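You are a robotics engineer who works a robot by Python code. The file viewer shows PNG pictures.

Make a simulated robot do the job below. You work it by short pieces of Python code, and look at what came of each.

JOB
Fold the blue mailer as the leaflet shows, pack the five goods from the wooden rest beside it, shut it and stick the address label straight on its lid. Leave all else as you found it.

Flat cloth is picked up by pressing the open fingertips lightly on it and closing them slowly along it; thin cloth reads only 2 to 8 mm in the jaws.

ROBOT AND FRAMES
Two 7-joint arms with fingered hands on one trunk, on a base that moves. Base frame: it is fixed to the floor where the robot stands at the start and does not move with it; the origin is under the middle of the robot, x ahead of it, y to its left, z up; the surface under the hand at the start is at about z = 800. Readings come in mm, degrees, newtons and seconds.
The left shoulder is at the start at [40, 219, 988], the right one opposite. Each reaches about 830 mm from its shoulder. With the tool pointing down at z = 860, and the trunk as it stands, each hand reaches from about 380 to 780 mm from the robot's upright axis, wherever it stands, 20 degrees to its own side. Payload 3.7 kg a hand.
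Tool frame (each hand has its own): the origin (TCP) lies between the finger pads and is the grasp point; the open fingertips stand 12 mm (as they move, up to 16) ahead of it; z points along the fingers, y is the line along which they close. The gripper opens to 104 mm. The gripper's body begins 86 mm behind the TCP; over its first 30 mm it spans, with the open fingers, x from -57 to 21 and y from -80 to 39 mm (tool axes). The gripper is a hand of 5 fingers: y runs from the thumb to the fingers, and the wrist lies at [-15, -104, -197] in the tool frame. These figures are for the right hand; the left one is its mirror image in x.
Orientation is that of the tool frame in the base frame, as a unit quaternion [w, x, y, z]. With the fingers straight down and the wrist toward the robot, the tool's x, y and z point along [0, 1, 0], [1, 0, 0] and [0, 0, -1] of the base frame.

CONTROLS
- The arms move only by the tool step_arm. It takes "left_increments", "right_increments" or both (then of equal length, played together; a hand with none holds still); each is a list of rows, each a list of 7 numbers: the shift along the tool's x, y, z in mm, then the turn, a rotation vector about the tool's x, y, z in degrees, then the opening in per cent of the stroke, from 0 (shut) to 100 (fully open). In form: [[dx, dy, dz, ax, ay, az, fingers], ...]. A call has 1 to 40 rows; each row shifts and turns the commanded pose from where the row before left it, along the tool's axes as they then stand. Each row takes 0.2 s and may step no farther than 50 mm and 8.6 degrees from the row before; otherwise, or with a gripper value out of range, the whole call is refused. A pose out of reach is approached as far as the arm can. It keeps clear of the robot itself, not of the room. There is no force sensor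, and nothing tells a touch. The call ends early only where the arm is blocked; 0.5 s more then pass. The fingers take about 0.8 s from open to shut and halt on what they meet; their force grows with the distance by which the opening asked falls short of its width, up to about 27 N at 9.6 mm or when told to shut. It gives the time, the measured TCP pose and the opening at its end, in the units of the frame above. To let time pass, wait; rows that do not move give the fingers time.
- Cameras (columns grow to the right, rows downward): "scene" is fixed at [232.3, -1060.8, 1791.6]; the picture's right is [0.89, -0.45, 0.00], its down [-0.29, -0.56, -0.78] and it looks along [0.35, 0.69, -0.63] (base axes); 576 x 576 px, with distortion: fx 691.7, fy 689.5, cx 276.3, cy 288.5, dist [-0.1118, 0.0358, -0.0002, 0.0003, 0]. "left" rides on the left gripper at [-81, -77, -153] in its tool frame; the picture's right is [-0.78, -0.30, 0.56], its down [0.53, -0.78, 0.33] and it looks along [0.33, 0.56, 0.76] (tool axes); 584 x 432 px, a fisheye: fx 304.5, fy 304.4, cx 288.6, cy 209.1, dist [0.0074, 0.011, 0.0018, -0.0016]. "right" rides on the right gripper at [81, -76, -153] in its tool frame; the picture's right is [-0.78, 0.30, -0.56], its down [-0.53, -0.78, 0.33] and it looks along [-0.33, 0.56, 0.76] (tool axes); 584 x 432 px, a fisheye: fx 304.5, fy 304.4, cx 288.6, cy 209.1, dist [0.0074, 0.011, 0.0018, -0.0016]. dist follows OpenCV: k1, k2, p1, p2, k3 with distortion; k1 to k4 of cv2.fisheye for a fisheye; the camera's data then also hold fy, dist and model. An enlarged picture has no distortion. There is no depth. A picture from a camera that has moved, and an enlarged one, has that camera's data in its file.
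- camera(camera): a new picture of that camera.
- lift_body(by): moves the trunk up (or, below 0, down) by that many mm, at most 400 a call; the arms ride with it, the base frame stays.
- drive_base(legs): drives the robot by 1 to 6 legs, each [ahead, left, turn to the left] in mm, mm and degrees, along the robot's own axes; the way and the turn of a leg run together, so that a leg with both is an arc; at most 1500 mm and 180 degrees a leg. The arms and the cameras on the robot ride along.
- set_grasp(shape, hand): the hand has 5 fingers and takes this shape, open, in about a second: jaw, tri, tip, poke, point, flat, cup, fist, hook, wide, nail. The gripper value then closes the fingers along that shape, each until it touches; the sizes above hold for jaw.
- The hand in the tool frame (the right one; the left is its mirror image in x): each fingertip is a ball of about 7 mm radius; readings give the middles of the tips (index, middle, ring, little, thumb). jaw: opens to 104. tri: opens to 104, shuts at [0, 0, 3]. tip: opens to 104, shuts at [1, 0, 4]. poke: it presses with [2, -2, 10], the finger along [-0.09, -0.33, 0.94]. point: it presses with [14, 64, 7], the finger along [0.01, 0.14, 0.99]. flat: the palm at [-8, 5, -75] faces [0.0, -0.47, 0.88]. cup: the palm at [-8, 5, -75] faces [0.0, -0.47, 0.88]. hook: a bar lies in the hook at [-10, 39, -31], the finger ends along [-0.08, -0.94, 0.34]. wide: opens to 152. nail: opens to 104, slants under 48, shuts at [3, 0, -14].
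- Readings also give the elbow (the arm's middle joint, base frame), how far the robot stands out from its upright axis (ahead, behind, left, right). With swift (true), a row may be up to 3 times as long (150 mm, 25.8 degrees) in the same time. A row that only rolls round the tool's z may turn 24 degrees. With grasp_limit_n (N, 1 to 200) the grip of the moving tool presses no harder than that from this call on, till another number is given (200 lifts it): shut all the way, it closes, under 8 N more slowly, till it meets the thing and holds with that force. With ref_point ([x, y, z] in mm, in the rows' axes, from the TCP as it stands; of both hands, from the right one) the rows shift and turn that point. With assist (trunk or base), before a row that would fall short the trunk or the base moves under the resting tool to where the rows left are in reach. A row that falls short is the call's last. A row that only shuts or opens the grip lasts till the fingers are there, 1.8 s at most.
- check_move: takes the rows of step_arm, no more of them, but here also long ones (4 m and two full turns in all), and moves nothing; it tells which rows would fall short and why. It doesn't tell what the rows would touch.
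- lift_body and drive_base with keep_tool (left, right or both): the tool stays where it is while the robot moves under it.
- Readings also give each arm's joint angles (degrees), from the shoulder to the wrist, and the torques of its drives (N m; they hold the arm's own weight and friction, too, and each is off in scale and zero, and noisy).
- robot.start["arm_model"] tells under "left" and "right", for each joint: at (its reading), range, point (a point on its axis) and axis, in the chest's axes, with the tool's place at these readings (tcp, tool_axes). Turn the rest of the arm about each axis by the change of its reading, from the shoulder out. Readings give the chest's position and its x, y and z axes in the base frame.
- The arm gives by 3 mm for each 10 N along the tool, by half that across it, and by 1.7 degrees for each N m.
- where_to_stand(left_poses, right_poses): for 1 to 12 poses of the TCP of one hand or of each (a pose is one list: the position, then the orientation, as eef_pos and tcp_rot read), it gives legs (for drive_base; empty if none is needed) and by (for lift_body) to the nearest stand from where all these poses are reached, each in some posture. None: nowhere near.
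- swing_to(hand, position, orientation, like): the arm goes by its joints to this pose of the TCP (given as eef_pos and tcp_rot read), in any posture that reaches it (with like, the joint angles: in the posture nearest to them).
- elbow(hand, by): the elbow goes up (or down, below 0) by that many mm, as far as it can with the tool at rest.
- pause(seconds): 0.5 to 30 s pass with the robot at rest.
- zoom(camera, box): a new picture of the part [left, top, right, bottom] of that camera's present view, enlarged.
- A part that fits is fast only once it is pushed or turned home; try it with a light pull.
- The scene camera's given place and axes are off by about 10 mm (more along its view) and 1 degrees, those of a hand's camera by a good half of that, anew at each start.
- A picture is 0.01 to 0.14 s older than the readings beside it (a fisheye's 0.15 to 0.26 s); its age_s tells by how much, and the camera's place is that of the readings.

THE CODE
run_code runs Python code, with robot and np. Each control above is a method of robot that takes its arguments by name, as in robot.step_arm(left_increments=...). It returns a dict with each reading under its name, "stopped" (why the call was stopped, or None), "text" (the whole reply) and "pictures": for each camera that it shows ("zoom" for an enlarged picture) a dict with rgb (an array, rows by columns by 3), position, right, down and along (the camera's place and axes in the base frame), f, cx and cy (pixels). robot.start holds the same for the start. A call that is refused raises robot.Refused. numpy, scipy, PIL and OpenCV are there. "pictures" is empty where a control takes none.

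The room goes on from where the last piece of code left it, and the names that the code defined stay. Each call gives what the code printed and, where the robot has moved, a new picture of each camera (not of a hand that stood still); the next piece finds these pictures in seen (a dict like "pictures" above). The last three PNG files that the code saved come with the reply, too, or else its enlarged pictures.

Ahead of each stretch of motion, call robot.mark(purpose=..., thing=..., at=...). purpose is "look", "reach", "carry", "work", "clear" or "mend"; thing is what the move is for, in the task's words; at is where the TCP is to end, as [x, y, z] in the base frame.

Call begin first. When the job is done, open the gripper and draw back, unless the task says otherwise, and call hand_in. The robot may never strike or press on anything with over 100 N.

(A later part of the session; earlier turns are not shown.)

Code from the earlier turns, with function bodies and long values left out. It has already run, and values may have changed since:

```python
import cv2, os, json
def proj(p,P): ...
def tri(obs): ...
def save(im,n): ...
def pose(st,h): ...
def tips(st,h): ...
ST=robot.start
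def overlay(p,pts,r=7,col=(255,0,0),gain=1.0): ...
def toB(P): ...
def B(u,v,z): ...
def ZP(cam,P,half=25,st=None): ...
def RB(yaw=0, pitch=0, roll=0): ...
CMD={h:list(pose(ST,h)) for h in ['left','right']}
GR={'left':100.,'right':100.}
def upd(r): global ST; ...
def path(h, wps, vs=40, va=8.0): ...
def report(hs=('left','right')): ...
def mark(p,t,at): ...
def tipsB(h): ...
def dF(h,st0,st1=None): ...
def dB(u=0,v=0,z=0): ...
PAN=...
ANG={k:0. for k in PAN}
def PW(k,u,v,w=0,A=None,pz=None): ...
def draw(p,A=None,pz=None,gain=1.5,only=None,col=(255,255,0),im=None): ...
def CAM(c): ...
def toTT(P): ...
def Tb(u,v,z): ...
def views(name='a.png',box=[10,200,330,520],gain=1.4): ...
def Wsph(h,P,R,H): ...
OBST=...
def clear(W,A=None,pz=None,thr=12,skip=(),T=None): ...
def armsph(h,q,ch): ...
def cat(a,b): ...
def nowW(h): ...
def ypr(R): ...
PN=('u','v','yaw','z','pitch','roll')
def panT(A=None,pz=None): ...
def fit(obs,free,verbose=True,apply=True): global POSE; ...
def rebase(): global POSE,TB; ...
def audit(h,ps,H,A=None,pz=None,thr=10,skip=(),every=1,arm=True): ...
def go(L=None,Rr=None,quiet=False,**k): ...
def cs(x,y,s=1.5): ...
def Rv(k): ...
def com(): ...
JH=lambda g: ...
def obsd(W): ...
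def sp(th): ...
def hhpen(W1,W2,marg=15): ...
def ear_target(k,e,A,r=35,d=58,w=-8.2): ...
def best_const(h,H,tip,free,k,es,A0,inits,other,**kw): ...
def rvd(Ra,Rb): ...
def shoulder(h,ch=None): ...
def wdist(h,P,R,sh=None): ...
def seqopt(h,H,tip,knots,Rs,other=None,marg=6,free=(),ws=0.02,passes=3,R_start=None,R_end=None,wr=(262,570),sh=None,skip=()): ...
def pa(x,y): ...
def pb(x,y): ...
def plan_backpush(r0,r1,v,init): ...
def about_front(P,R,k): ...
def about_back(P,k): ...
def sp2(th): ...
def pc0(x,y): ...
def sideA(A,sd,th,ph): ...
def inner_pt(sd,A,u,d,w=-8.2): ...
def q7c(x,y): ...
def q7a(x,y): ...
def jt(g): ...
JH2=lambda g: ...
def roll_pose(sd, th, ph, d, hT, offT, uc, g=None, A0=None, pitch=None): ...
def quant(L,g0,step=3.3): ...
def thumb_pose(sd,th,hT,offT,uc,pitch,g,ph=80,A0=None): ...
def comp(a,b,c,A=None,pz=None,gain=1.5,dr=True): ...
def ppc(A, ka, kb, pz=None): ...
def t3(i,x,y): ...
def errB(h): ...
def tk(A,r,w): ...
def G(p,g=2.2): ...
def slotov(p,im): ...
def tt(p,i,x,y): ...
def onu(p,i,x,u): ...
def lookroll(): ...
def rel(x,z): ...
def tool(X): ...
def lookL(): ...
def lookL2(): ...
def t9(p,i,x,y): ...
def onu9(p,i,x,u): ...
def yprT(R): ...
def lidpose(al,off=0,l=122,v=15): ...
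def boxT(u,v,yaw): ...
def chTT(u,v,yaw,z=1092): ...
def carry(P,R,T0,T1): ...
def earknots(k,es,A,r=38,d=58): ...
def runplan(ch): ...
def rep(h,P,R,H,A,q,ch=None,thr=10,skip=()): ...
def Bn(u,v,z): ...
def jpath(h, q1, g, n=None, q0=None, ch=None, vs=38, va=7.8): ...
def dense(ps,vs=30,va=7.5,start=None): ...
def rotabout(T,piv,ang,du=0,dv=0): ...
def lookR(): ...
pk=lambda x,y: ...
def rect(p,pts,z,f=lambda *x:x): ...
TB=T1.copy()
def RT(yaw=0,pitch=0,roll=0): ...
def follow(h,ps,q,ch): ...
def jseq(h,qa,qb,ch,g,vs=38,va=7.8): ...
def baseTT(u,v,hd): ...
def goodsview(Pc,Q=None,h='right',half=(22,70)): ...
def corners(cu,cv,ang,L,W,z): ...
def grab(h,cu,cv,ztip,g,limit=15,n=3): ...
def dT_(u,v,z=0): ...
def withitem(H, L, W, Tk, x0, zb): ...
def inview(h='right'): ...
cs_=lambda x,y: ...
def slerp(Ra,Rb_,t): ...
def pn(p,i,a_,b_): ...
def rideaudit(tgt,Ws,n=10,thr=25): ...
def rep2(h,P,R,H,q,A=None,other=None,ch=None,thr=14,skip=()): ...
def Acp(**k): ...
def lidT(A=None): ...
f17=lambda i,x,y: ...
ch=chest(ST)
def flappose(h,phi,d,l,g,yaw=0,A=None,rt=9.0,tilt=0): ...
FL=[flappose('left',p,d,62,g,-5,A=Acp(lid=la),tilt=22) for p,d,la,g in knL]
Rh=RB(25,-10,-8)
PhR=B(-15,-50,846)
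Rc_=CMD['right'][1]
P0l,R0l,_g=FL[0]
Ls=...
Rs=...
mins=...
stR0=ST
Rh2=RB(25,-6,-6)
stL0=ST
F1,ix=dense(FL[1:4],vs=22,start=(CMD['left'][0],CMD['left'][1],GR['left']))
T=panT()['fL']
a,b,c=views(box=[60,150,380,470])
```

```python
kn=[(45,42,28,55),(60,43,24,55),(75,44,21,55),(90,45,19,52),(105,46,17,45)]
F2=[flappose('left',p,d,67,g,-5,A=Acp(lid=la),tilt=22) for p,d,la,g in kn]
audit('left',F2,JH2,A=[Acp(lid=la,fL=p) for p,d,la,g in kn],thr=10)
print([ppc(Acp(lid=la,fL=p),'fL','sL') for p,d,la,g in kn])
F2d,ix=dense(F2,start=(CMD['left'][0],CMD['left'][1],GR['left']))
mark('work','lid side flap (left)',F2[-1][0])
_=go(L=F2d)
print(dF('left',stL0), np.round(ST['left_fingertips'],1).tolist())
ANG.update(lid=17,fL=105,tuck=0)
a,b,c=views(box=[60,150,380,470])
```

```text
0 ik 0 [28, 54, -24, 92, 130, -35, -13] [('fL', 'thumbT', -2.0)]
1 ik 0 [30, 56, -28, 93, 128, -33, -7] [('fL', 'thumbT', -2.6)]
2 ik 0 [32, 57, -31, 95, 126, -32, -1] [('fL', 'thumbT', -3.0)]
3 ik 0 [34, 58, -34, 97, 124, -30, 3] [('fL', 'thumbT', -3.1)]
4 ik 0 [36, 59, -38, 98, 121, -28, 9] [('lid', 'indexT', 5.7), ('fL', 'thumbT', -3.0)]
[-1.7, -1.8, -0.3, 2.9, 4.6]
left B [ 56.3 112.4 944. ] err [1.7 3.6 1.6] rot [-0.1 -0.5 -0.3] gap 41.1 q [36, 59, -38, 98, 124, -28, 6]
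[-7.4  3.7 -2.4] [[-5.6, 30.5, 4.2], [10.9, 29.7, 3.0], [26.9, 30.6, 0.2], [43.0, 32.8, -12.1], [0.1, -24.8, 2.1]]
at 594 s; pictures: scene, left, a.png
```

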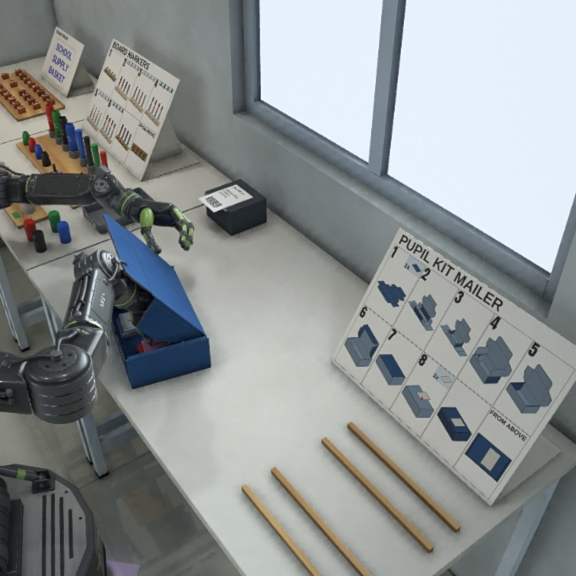

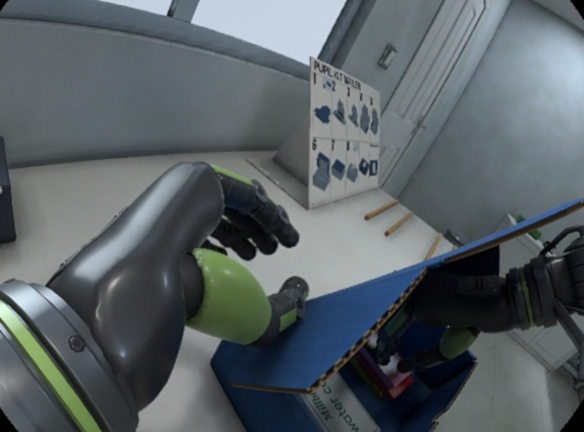

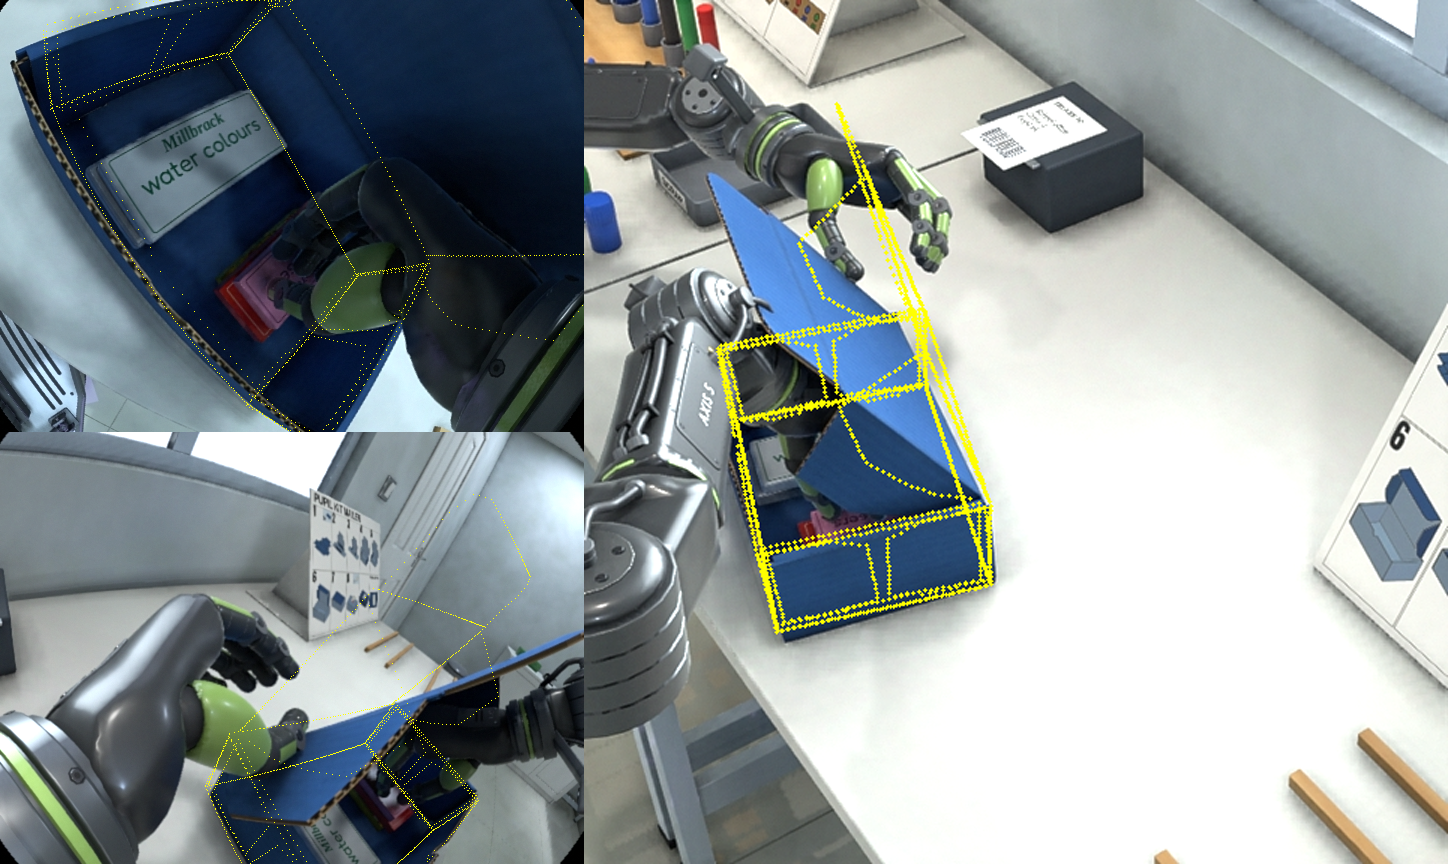

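```python
z1=CAM('right'); z2=CAM('left')
save(np.hstack([cv2.resize(G(z1,2.2),None,fx=1.7,fy=1.7,interpolation=cv2.INTER_CUBIC),cv2.resize(G(z2,1.8),None,fx=1.7,fy=1.7,interpolation=cv2.INTER_CUBIC)]),'b.png')
s=ZP('scene',B(0,0,900),75)
save(cv2.resize(G(s,1.4),(1200,1200),interpolation=cv2.INTER_CUBIC),'c.png')
print(dF('right',stR0)); report()
```

```text
[ -2.   -4.7 -17.8]
left B [ 56.3 112.4 944. ] err [1.7 3.6 1.6] rot [-0.1 -0.5 -0.3] gap 41.1 q [36, 59, -38, 98, 124, -28, 6]
right B [-12.6 -49.1 846.4] err [ 1.4  5.9 12.4] rot [ 0.9 -1.   0.2] gap 3.9 q [88, 20, -96, 102, 57, -71, 59]
at 594 s; pictures: b.png, c.png
```

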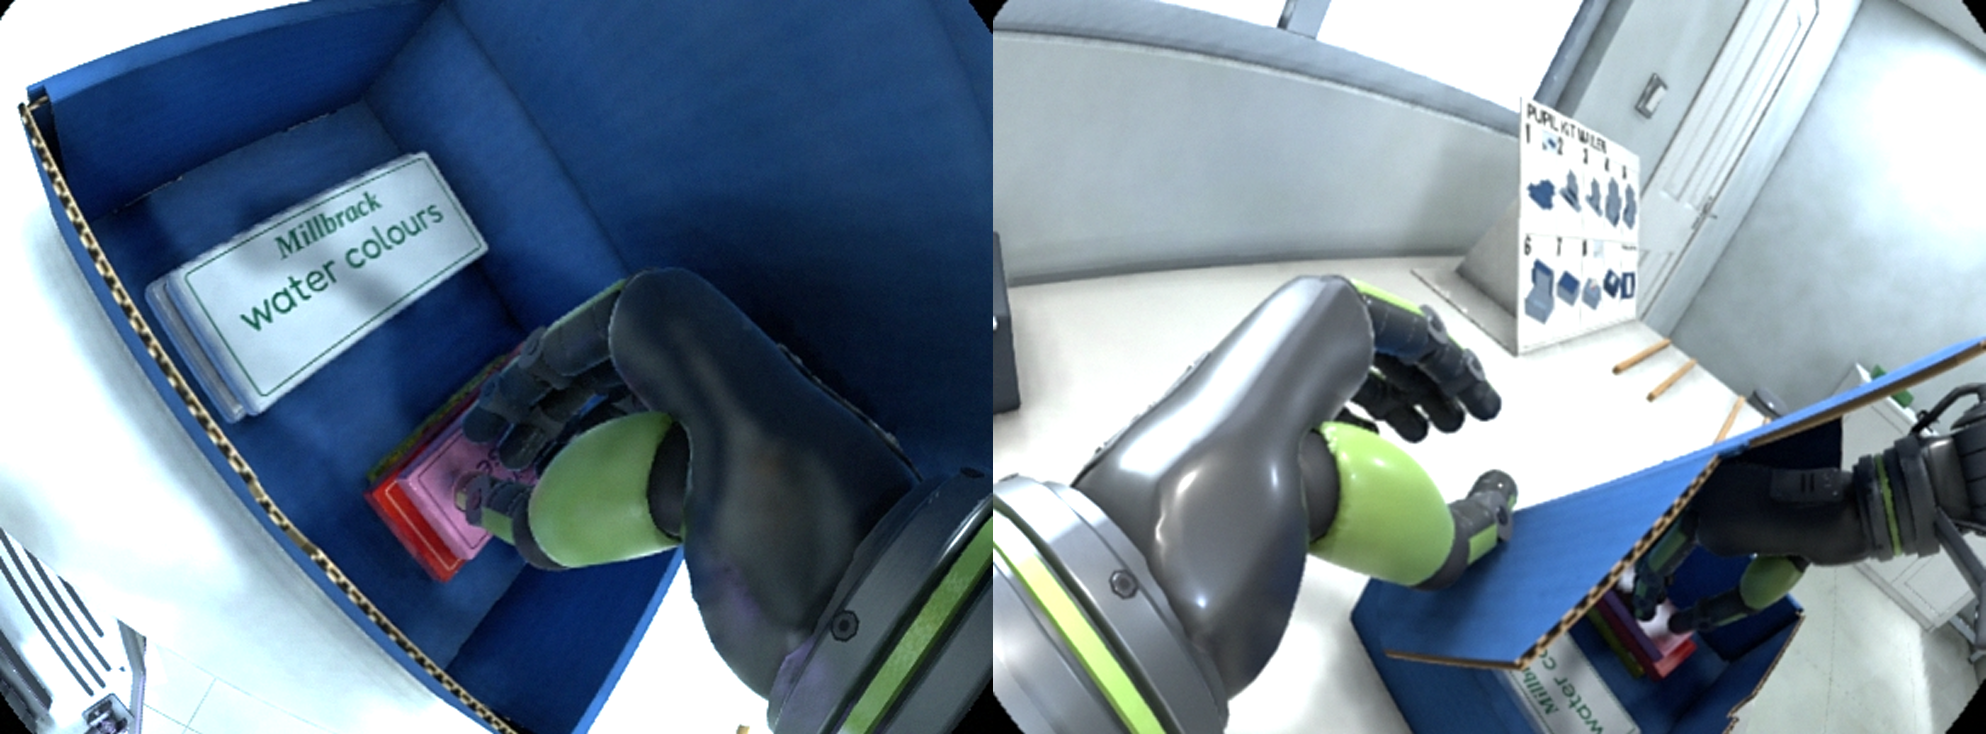

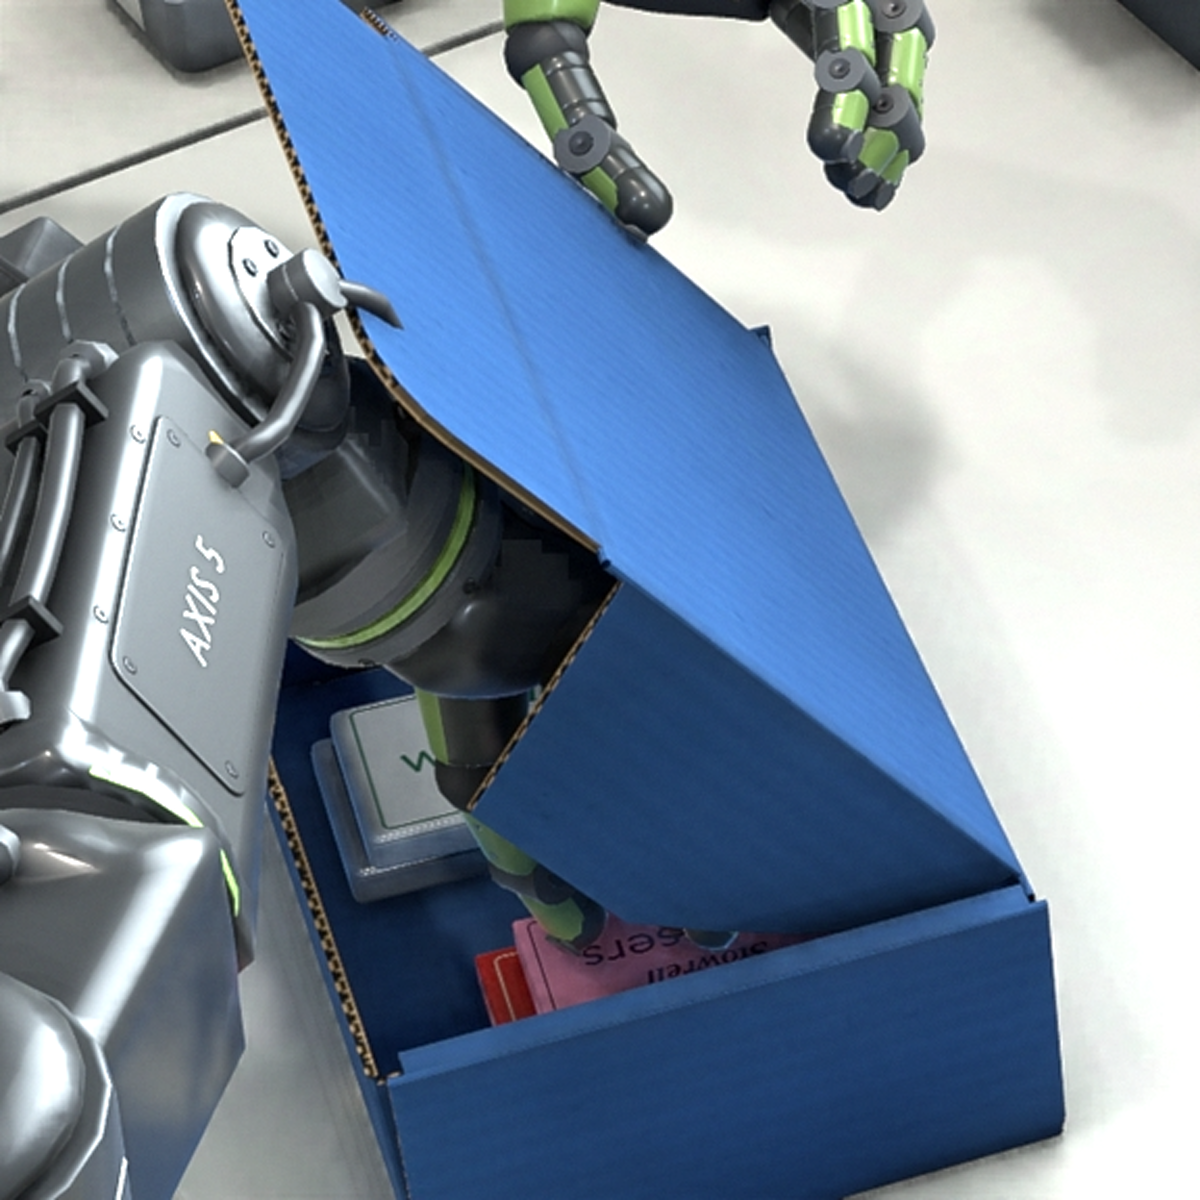

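```python
print(PN)
f12=lambda p,x,y:[(x+.5)*p['rgb'].shape[0]/1200-.5,(y+.5)*p['rgb'].shape[0]/1200-.5]
obs=[(s,f12(s,388,1078),'oR',(-80.5,-202.5)),(s,f12(s,1047,901),'oR',(80.5,-202.5)),(s,f12(s,1063,1133),'oR',(80.5,-123.3,-1)),(s,f12(s,470,808),'fR',(282.5,-182)),(s,f12(s,622,581),'fR',(307,-112.5)),(s,f12(s,769,327),'oL',(80.5,202.5)),
(z1,f17(0,22,105),'front',(-158,121)),(z2,f17(1,1522,665),'fL',(282.5,182)),(z2,f17(1,1385,653),'fL',(226.5,182)),(z2,f17(1,1716,459),'fL',(307,112.5))]
_=fit(obs,[PN[0],PN[1],PN[2],'lid','fL','fR'])
T=panT()['fL']; print('thumb in flap frame',(tips(ST,'left')[4]-T[:3,3])@T[:3,:3])
print(clear(nowW('right'),thr=25)); print(clear(nowW('left'),thr=25)); print(ppc(ANG,'fL','sL'),ppc(ANG,'fL','oL'))
a,b,c=views(box=[60,150,380,470])
```

```text
('u', 'v', 'yaw', 'z', 'pitch', 'roll')
{'u': -7.1, 'v': -6.2, 'yaw': 4.6, 'lid': 35.9, 'fL': 19.8, 'fR': 89.5} res [ 1.4  1.8  0.9  8.8 13.4  1.1  1.4  2.7  2.6  6.6]
thumb in flap frame [226.  115.4  -0.8]
[('lid', 'palm', 3.3), ('fR', 'palm', 24.4), ('tuck', 'wrist6', 14.5)]
[('lid', 'thumbT', -5.8), ('fL', 'thumbT', -7.5)]
0.3 -0.7
at 594 s; pictures: a.png
```

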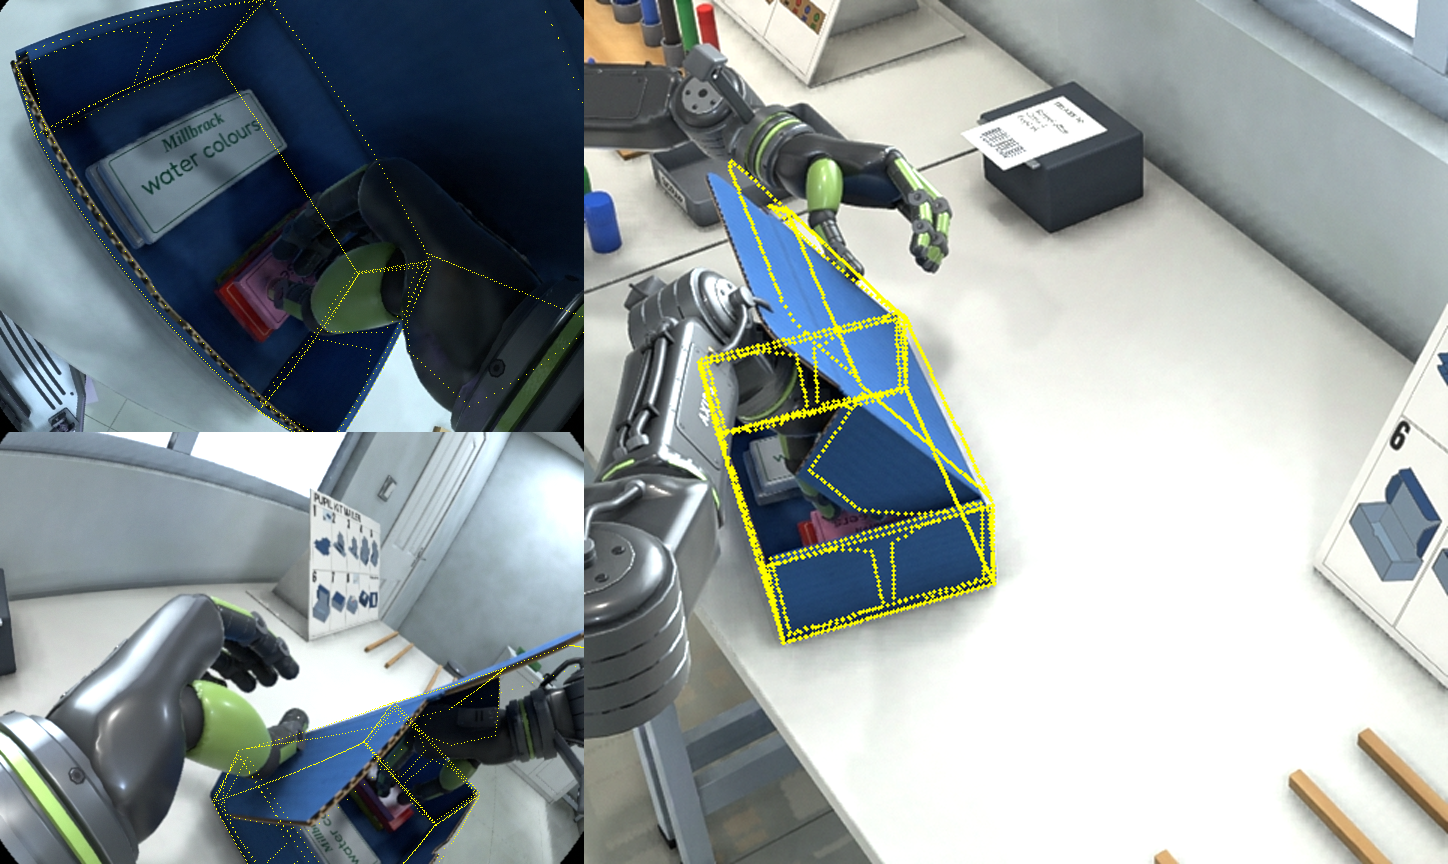

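```python
obs2=obs+[(s,f12(s,1019,878),'back',(158,-113)),(s,f12(s,604,560),'lid',(313.7,-113)),(s,f12(s,615,921),'fR',(226.5,-182)),(c,cs_(708,174),'tuck',(383,96))]
for fr in (['u','v','yaw','lid','fL','fR','back','tuck'],['u','v','yaw','lid','fL','fR','back','tuck','roll','pitch','z']):
    A_,pz_=fit(obs2,fr,apply=False)
A_,pz_=fit(obs2,['u','v','yaw','lid','fL','fR','back','tuck'],apply=False)
save(cv2.resize(draw(s,A_,pz_,gain=1.3),(1200,1200),interpolation=cv2.INTER_CUBIC),'c.png')
```

```text
{'u': -6.7, 'v': -6.1, 'yaw': 4.8, 'lid': 31.2, 'fL': 8.3, 'fR': 92.0, 'back': 92.2, 'tuck': 3.7} res [ 0.7  1.   0.5  0.9  2.7  0.8  1.6  1.7  5.3 18.3  1.5  1.7  1.1  0.7]
{'u': -7.1, 'v': -7.0, 'yaw': 4.7, 'lid': 32.5, 'fL': 11.4, 'fR': 92.6, 'back': 91.7, 'tuck': 3.1, 'roll': 0.2, 'pitch': 0.2, 'z': 2.2} res [ 0.6  0.9  0.2  0.8  2.1  0.8  1.1  4.1  2.1 18.7  0.8  1.4  1.6  1. ]
{'u': -6.7, 'v': -6.1, 'yaw': 4.8, 'lid': 31.2, 'fL': 8.3, 'fR': 92.0, 'back': 92.2, 'tuck': 3.7} res [ 0.7  1.   0.5  0.9  2.7  0.8  1.6  1.7  5.3 18.3  1.5  1.7  1.1  0.7]
at 594 s; pictures: c.png
```

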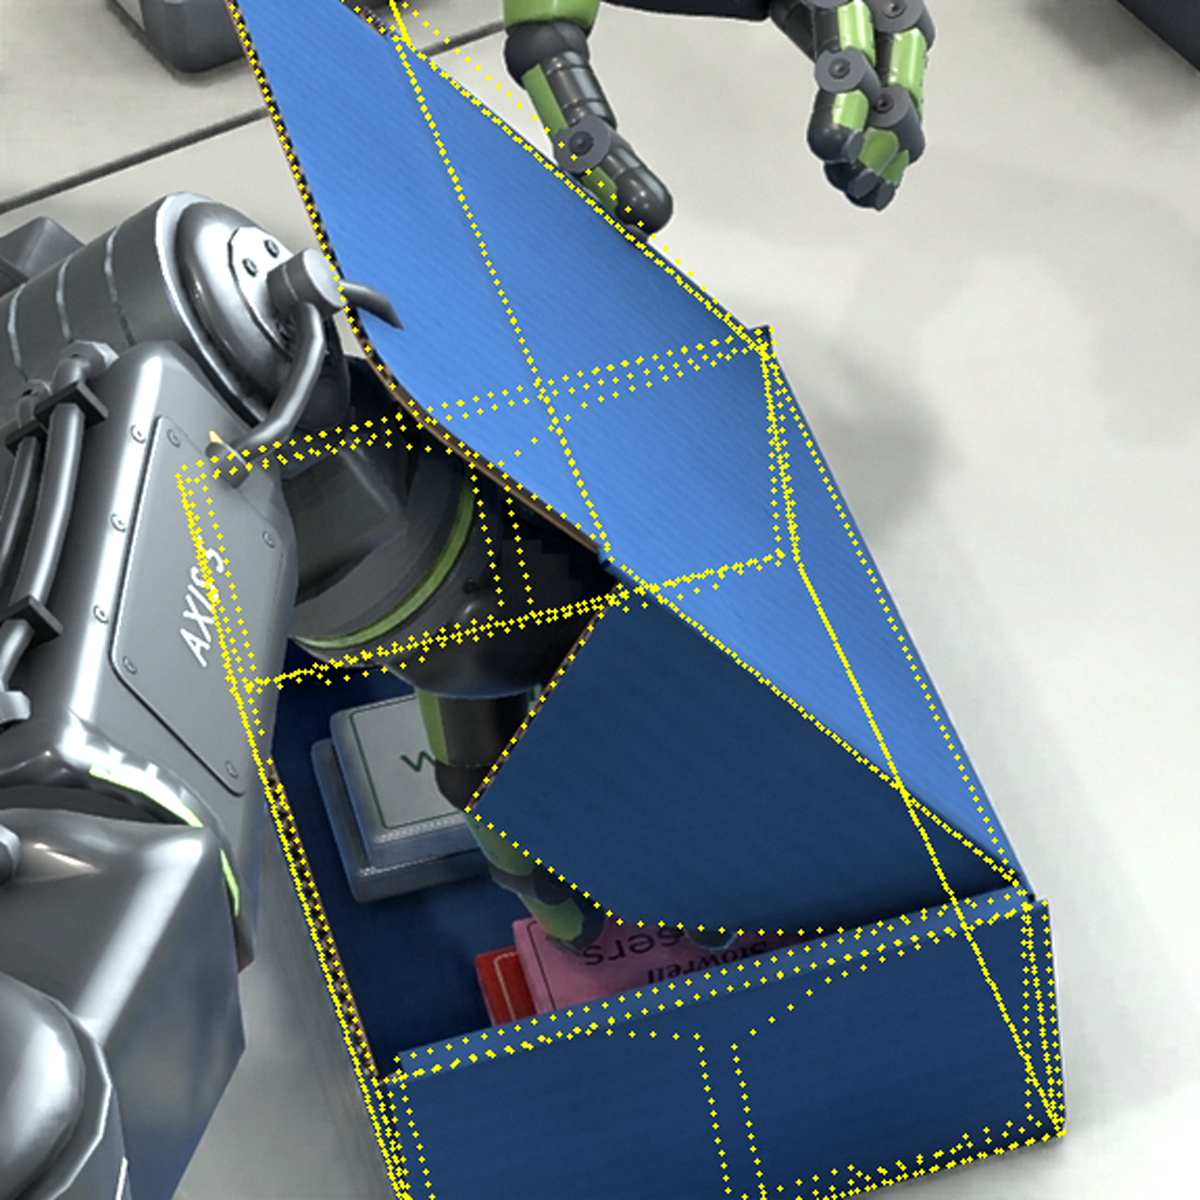

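```python
z2=CAM('left'); z3=ZP('left',PW('fL',260,130,0,A_,pz_),110)
i1=cv2.resize(draw(z2,A_,pz_,gain=1.6),None,fx=1.7,fy=1.7,interpolation=cv2.INTER_CUBIC)
i2=cv2.resize(draw(z3,A_,pz_,gain=1.6),(734,734),interpolation=cv2.INTER_CUBIC)
save(np.hstack([i1,i2]),'b.png'); print(toB(z2['position']), z2.get('age_s'))
```

```text
[ -35.   234.3 1057.8] 0.244
at 594 s; pictures: b.png
```

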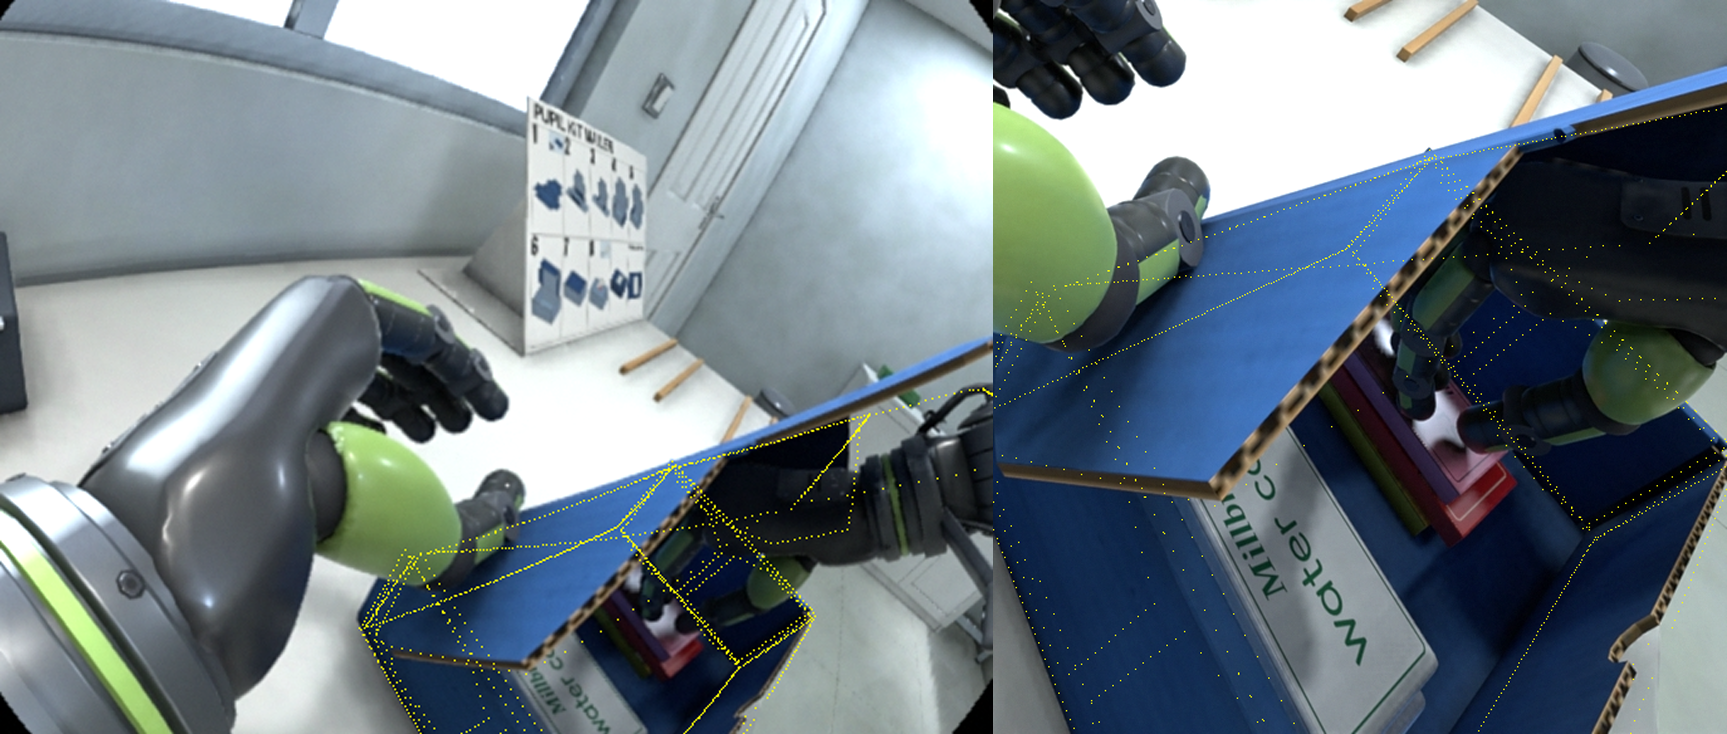

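```python
print(z3['rgb'].shape)
sx=z3['rgb'].shape[1]/734; sy=z3['rgb'].shape[0]/734
fz=lambda x,y:[(x-993+.5)*sx-.5,(y+.5)*sy-.5]
for pt,k in [((282.5,182),'fL'),((226.5,182),'fL'),((307,112.5),'fL'),((313.7,113),'lid')]:
    uv=proj(z3,PW(k,*pt,0,A_,pz_)); print(pt,uv/[sx,sy]+[993,0])
obs3=[o for o in obs2 if o[2]!='fL']+[(z3,fz(1216,493),'fL',(282.5,182)),(z3,fz(1002,471),'fL',(226.5,182)),(z3,fz(1520,152),'fL',(307,112.5)),(z3,fz(1563,133),'lid',(313.7,113))]
A_,pz_=fit(obs3,['u','v','yaw','lid','fL','fR','back','tuck'],apply=False)
X,e=tri([(z3,fz(1563,133)),(s,f12(s,385,25))]); print(toB(X),e,toB(PW('lid',313.7,113,0,A_,pz_)))
X,e=tri([(z3,fz(1520,152)),(s,f12(s,397,42))]); print(toB(X),e,toB(PW('lid',307,113,0,A_,pz_)))
```

```text
(584, 584, 3)
(282.5, 182) [1214.2  504.7]
(226.5, 182) [975.  448.5]
(307, 112.5) [1602.3  245.3]
(313.7, 113) [1649.   242.7]
{'u': -6.5, 'v': -6.2, 'yaw': 4.5, 'lid': 29.5, 'fL': 12.1, 'fR': 89.5, 'back': 92.5, 'tuck': 8.7} res [ 1.   1.5  0.8  0.8  5.6  1.6  1.9  2.3  4.7  1.3  0.2  1.5  3.7 13.9 15. ]
[ -17.2  108.7 1012.6] [10.011080869783083, 10.01108086978295] [ -21.7  106.  1011.9]
[ -14.9  110.3 1005.9] [10.000059248478891, 10.000059248478788] [ -18.2  106.3 1006.2]
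at 594 s; pictures: none, as the robot has not moved
```

```python
im=overlay(z3,np.r_[tips(ST,'left'),tips(ST,'right')],gain=1.6)
s2=ZP('scene',B(10,130,985),42)
im2=overlay(s2,np.r_[tips(ST,'left'),[z3['position']]],gain=1.2)
im2=draw(s2,A_,pz_,im=im2,only=('lid','fL','tuck'))
save(np.hstack([cv2.resize(im,(900,900),interpolation=cv2.INTER_CUBIC),cv2.resize(im2,(900,900),interpolation=cv2.INTER_CUBIC)]),'b.png')
P_,R_=pose(ST,'left'); print((np.array(z3['position'])-P_)@R_)
```

```text
[ -79.5  -72.8 -156.6]
at 594 s; pictures: b.png
```

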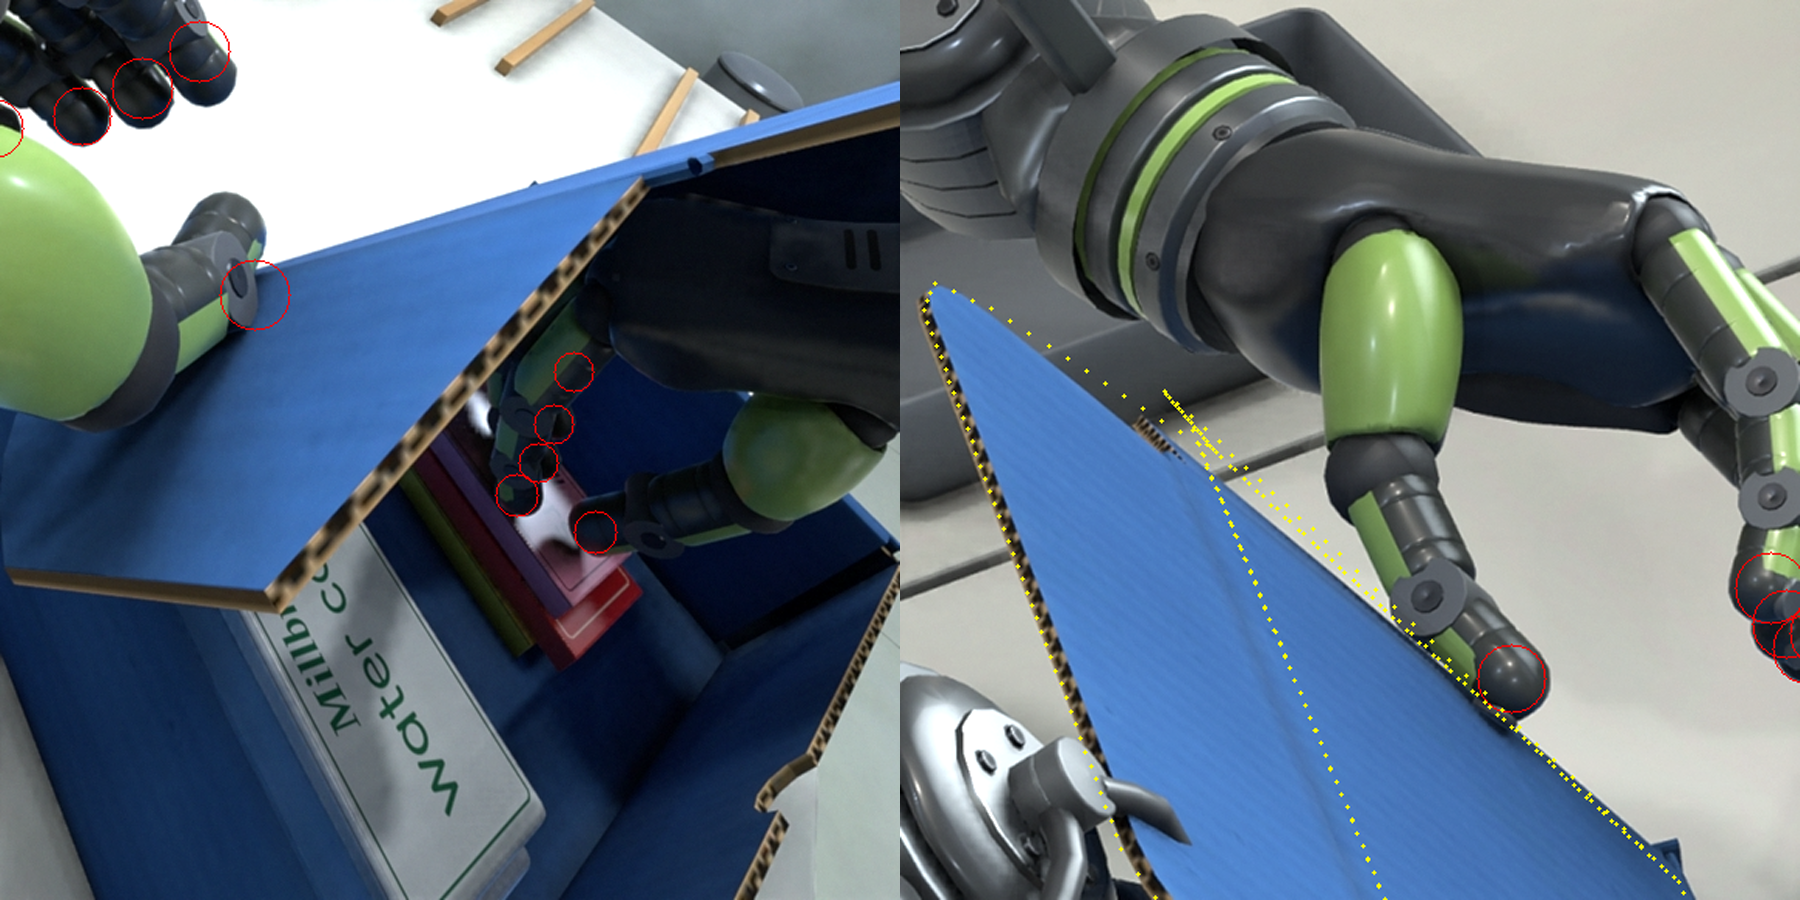

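```python
ANG.update(lid=31.2,fL=28,fR=92,back=92,tuck=3); POSE=[-6.7,-6.1,4.8,0,0,0]; TBold=TB.copy(); rebase(); print(POSE, toTT(TB[:3,3]))
print(toB(pose(ST,'right')[0]), ypr(pose(ST,'right')[1]), tipsB('right').round(1).tolist())
qR=np.array(ST['right_joint angles'])
def stopang(W):
    for la in np.arange(-5,45,1.):
        x=[y for y in clear(W,Acp(lid=la,back=90),thr=2,skip=('floor','table')) if y[0] in('lid','tuck')]
        if x: return la,x
for (u,v,yaw,pitch,roll) in [(-3,-50,20,-6,-6),(25,-52,20,-6,-6),(28,-52,20,-10,-6),(25,-52,10,-10,-8),(20,-52,20,-15,-8),(28,-52,0,-8,-10)]:
    P=B(u,v,844); R=RB(yaw,pitch,roll); q=rep2('right',P,R,JH2(6),qR,A=Acp(lid=5,back=90,fR=95),thr=25,skip=('floor','table'))
    W=cat(Wsph('right',P,R,JH2(6)),armsph('right',q,ch)); print('    ',stopang(W), clear(W,Acp(lid=8,back=90,fL=165),thr=40,skip=[k for k in list(PAN)+list(OBST) if k!='fL']))
```

```text
[0.0, 0.0, 0.0, 0, 0, 0] [-54.1  17.9   0. ]
[ -9.5 -42.4 846.4] [20, -5, -6] [[0.1, -33.6, 839.0], [3.5, -49.2, 842.5], [9.4, -65.2, 847.1], [17.2, -76.0, 861.0], [-20.9, -46.8, 844.4]]
[20, -6, -6] ik 0 [88, 19, -96, 100, 58, -70, 57] 424 [('lid', 'palm', 23.6), ('fR', 'palm', 13.4)] 
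     (np.float64(26.0), [('lid', 'palm', 1.1)]) []
[20, -6, -6] ik 0 [88, 18, -95, 93, 60, -68, 52] 450 [('back', 'little2', 4.1), ('lid', 'palm', -4.3), ('fR', 'palm', 9.8), ('iR', 'littleT', 23.8)] 
     (np.float64(-1.0), [('lid', 'palm', 1.2)]) []
[20, -10, -6] ik 0 [88, 15, -94, 88, 64, -70, 48] 467 [('back', 'little2', -1.6), ('lid', 'palm', -12.5), ('fR', 'wrist', 10.4), ('iR', 'littleT', 23.9)] 
     (np.float64(-5.0), [('lid', 'palm', -3.9)]) []
[10, -10, -8] ik 0 [89, 13, -95, 88, 62, -77, 59] 467 [('back', 'ring1', 5.1), ('eBR', 'littleT', 23.3), ('lid', 'palm', -4.7), ('fR', 'little2', 17.4), ('sR', 'little2', 22.9), ('iR', 'littleT', 20.1)] 
     (np.float64(-2.0), [('lid', 'palm', 1.5)]) []
[20, -15, -8] ik 0 [89, 12, -94, 85, 68, -75, 46] 477 [('back', 'little1', 2.4), ('lid', 'palm', -10.0), ('fR', 'wrist', 20.4), ('iR', 'littleT', 24.5)] 
     (np.float64(-5.0), [('lid', 'palm', -1.7)]) []
[0, -8, -10] ik 0 [89, 10, -96, 87, 59, -82, 70] 472 [('back', 'ring1', 6.8), ('eBR', 'littleT', 20.8), ('lid', 'middle1', -1.8), ('fR', 'little2', 12.5), ('oR', 'littleT', 23.6), ('sR', 'little2', 18.4), ('iR', 'littleT', 17.6)] 
     (np.float64(1.0), [('lid', 'middle1', 1.5)]) []
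at 594 s; pictures: none, as the robot has not moved
```

```python
Ab=Acp(lid=10,back=90)
P0l,R0l,_g=flappose('left',-8,57,72,55,-5,A=Ab,tilt=22); print(toB(P0l), toB(CMD['left'][0]))
Pm=CMD['left'][0]+dB(32,12,8)
Lb=path('left',[(Pm,slerp(CMD['left'][1],R0l,.4),55,2),(P0l,R0l,55,2)])
mark('mend','lid side flap (left)',P0l)
_=go(L=Lb)
a,b,c=views('c.png',box=[60,150,380,470])
Rh3=RB(20,-5,-5)
mark('mend','mailer (hold it down)',B(14,-53,843))
_=go(Rr=path('right',[(B(-8,-47,851),Rh3,6,1),(B(13,-54,851),Rh3,6,2),(B(14,-55,847),Rh3,6,1)]))
stR0=ST
_=go(Rr=path('right',[(B(14,-55,828),Rh3,6,2)]))
print(dF('right',stR0), tipsB('right').round(1).tolist())
upd(robot.pause(seconds=0.5))
ANG.update(lid=12,back=88,fL=15)
a,b,c=views(box=[60,150,380,470])
```

```text
[119.5 166.8 961. ] [ 70.7 109.4 942.4]
left B [122.5 167.7 962.5] err [2.9 0.9 1.5] rot [ 0.1 -0.1  0. ] gap 57.1 q [42, 59, -37, 87, 124, -36, 10]
right B [ 14.9 -51.8 847.5] err [0.9 3.2 0.5] rot [-0.  -0.1  0.2] gap 7.2 q [88, 20, -95, 97, 58, -68, 55]
right B [ 17.2 -50.6 843.2] err [ 3.2  4.4 15.2] rot [ 0.3 -1.   0. ] gap 5.9 q [87, 20, -95, 97, 57, -67, 55]
[ -2.6   0.9 -28.7] [[20.5, -45.0, 840.5], [29.4, -58.5, 841.2], [36.1, -73.5, 843.8], [43.7, -84.5, 857.6], [6.6, -55.1, 841.3]]
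at 598 s; pictures: scene, right, left, c.png, a.png
```

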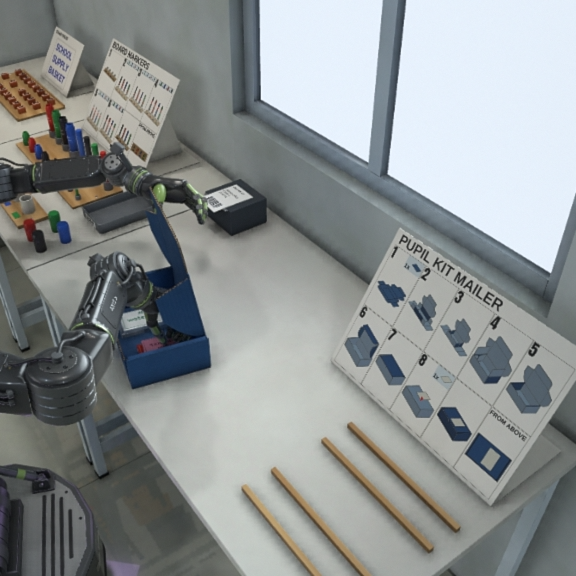

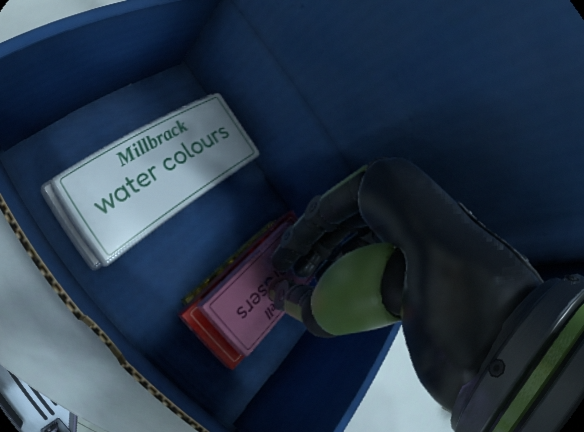

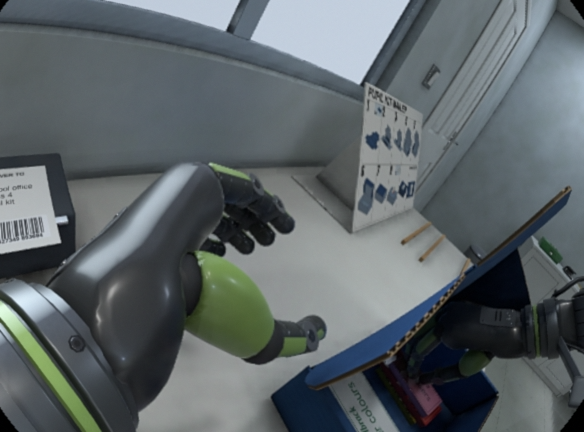

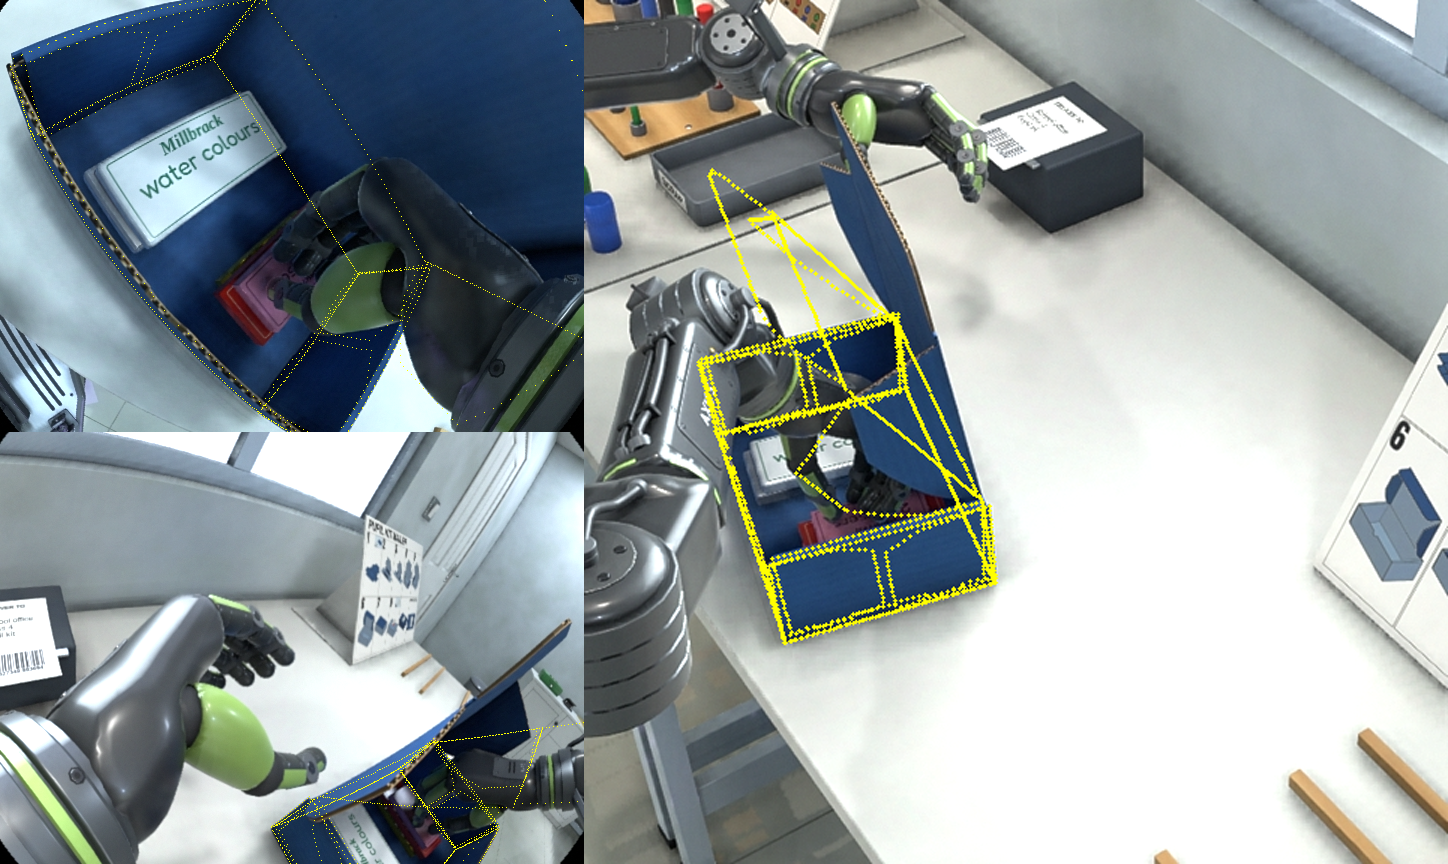

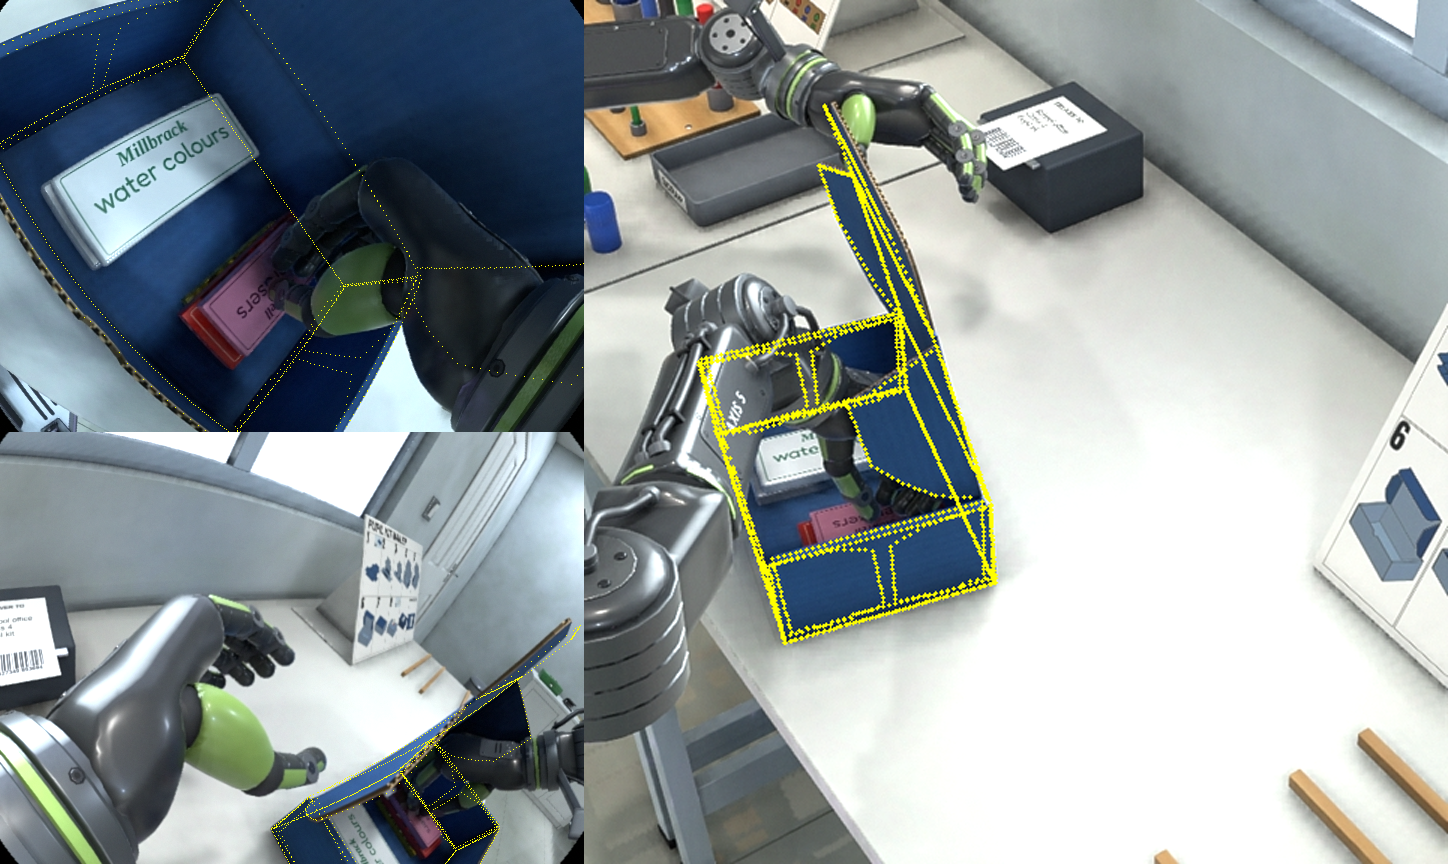

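```python
Ab=Acp(lid=10,back=90)
kn=[(12,57,55),(28,57,55),(43,56,55),(57,55,55),(70,53,55)]
F2=[flappose('left',p,d,76,g,-5,A=Ab,tilt=22) for p,d,g in kn]
F2d,ix=dense(F2,start=(CMD['left'][0],CMD['left'][1],GR['left']))
stL0=ST
mark('work','lid side flap (left)',F2[-1][0])
_=go(L=F2d+[F2d[-1]])
print(dF('left',stL0), np.round(ST['left_fingertips'],1).tolist())
ANG.update(lid=10,back=90,fL=70)
a,b,c=views(box=[60,150,380,470])
```

```text
left B [ 55.5 138.6 953.5] err [-0.8  0.4 -0.4] rot [-0.2 -0.2 -0.2] gap 57.9 q [34, 68, -39, 105, 124, -22, 14]
[ 0.6 -2.6 -1.4] [[-5.6, 34.5, 3.7], [10.2, 36.0, 3.8], [26.3, 35.5, -0.7], [42.3, 37.4, -12.0], [1.1, -37.3, 3.8]]
at 600 s; pictures: scene, left, a.png
```

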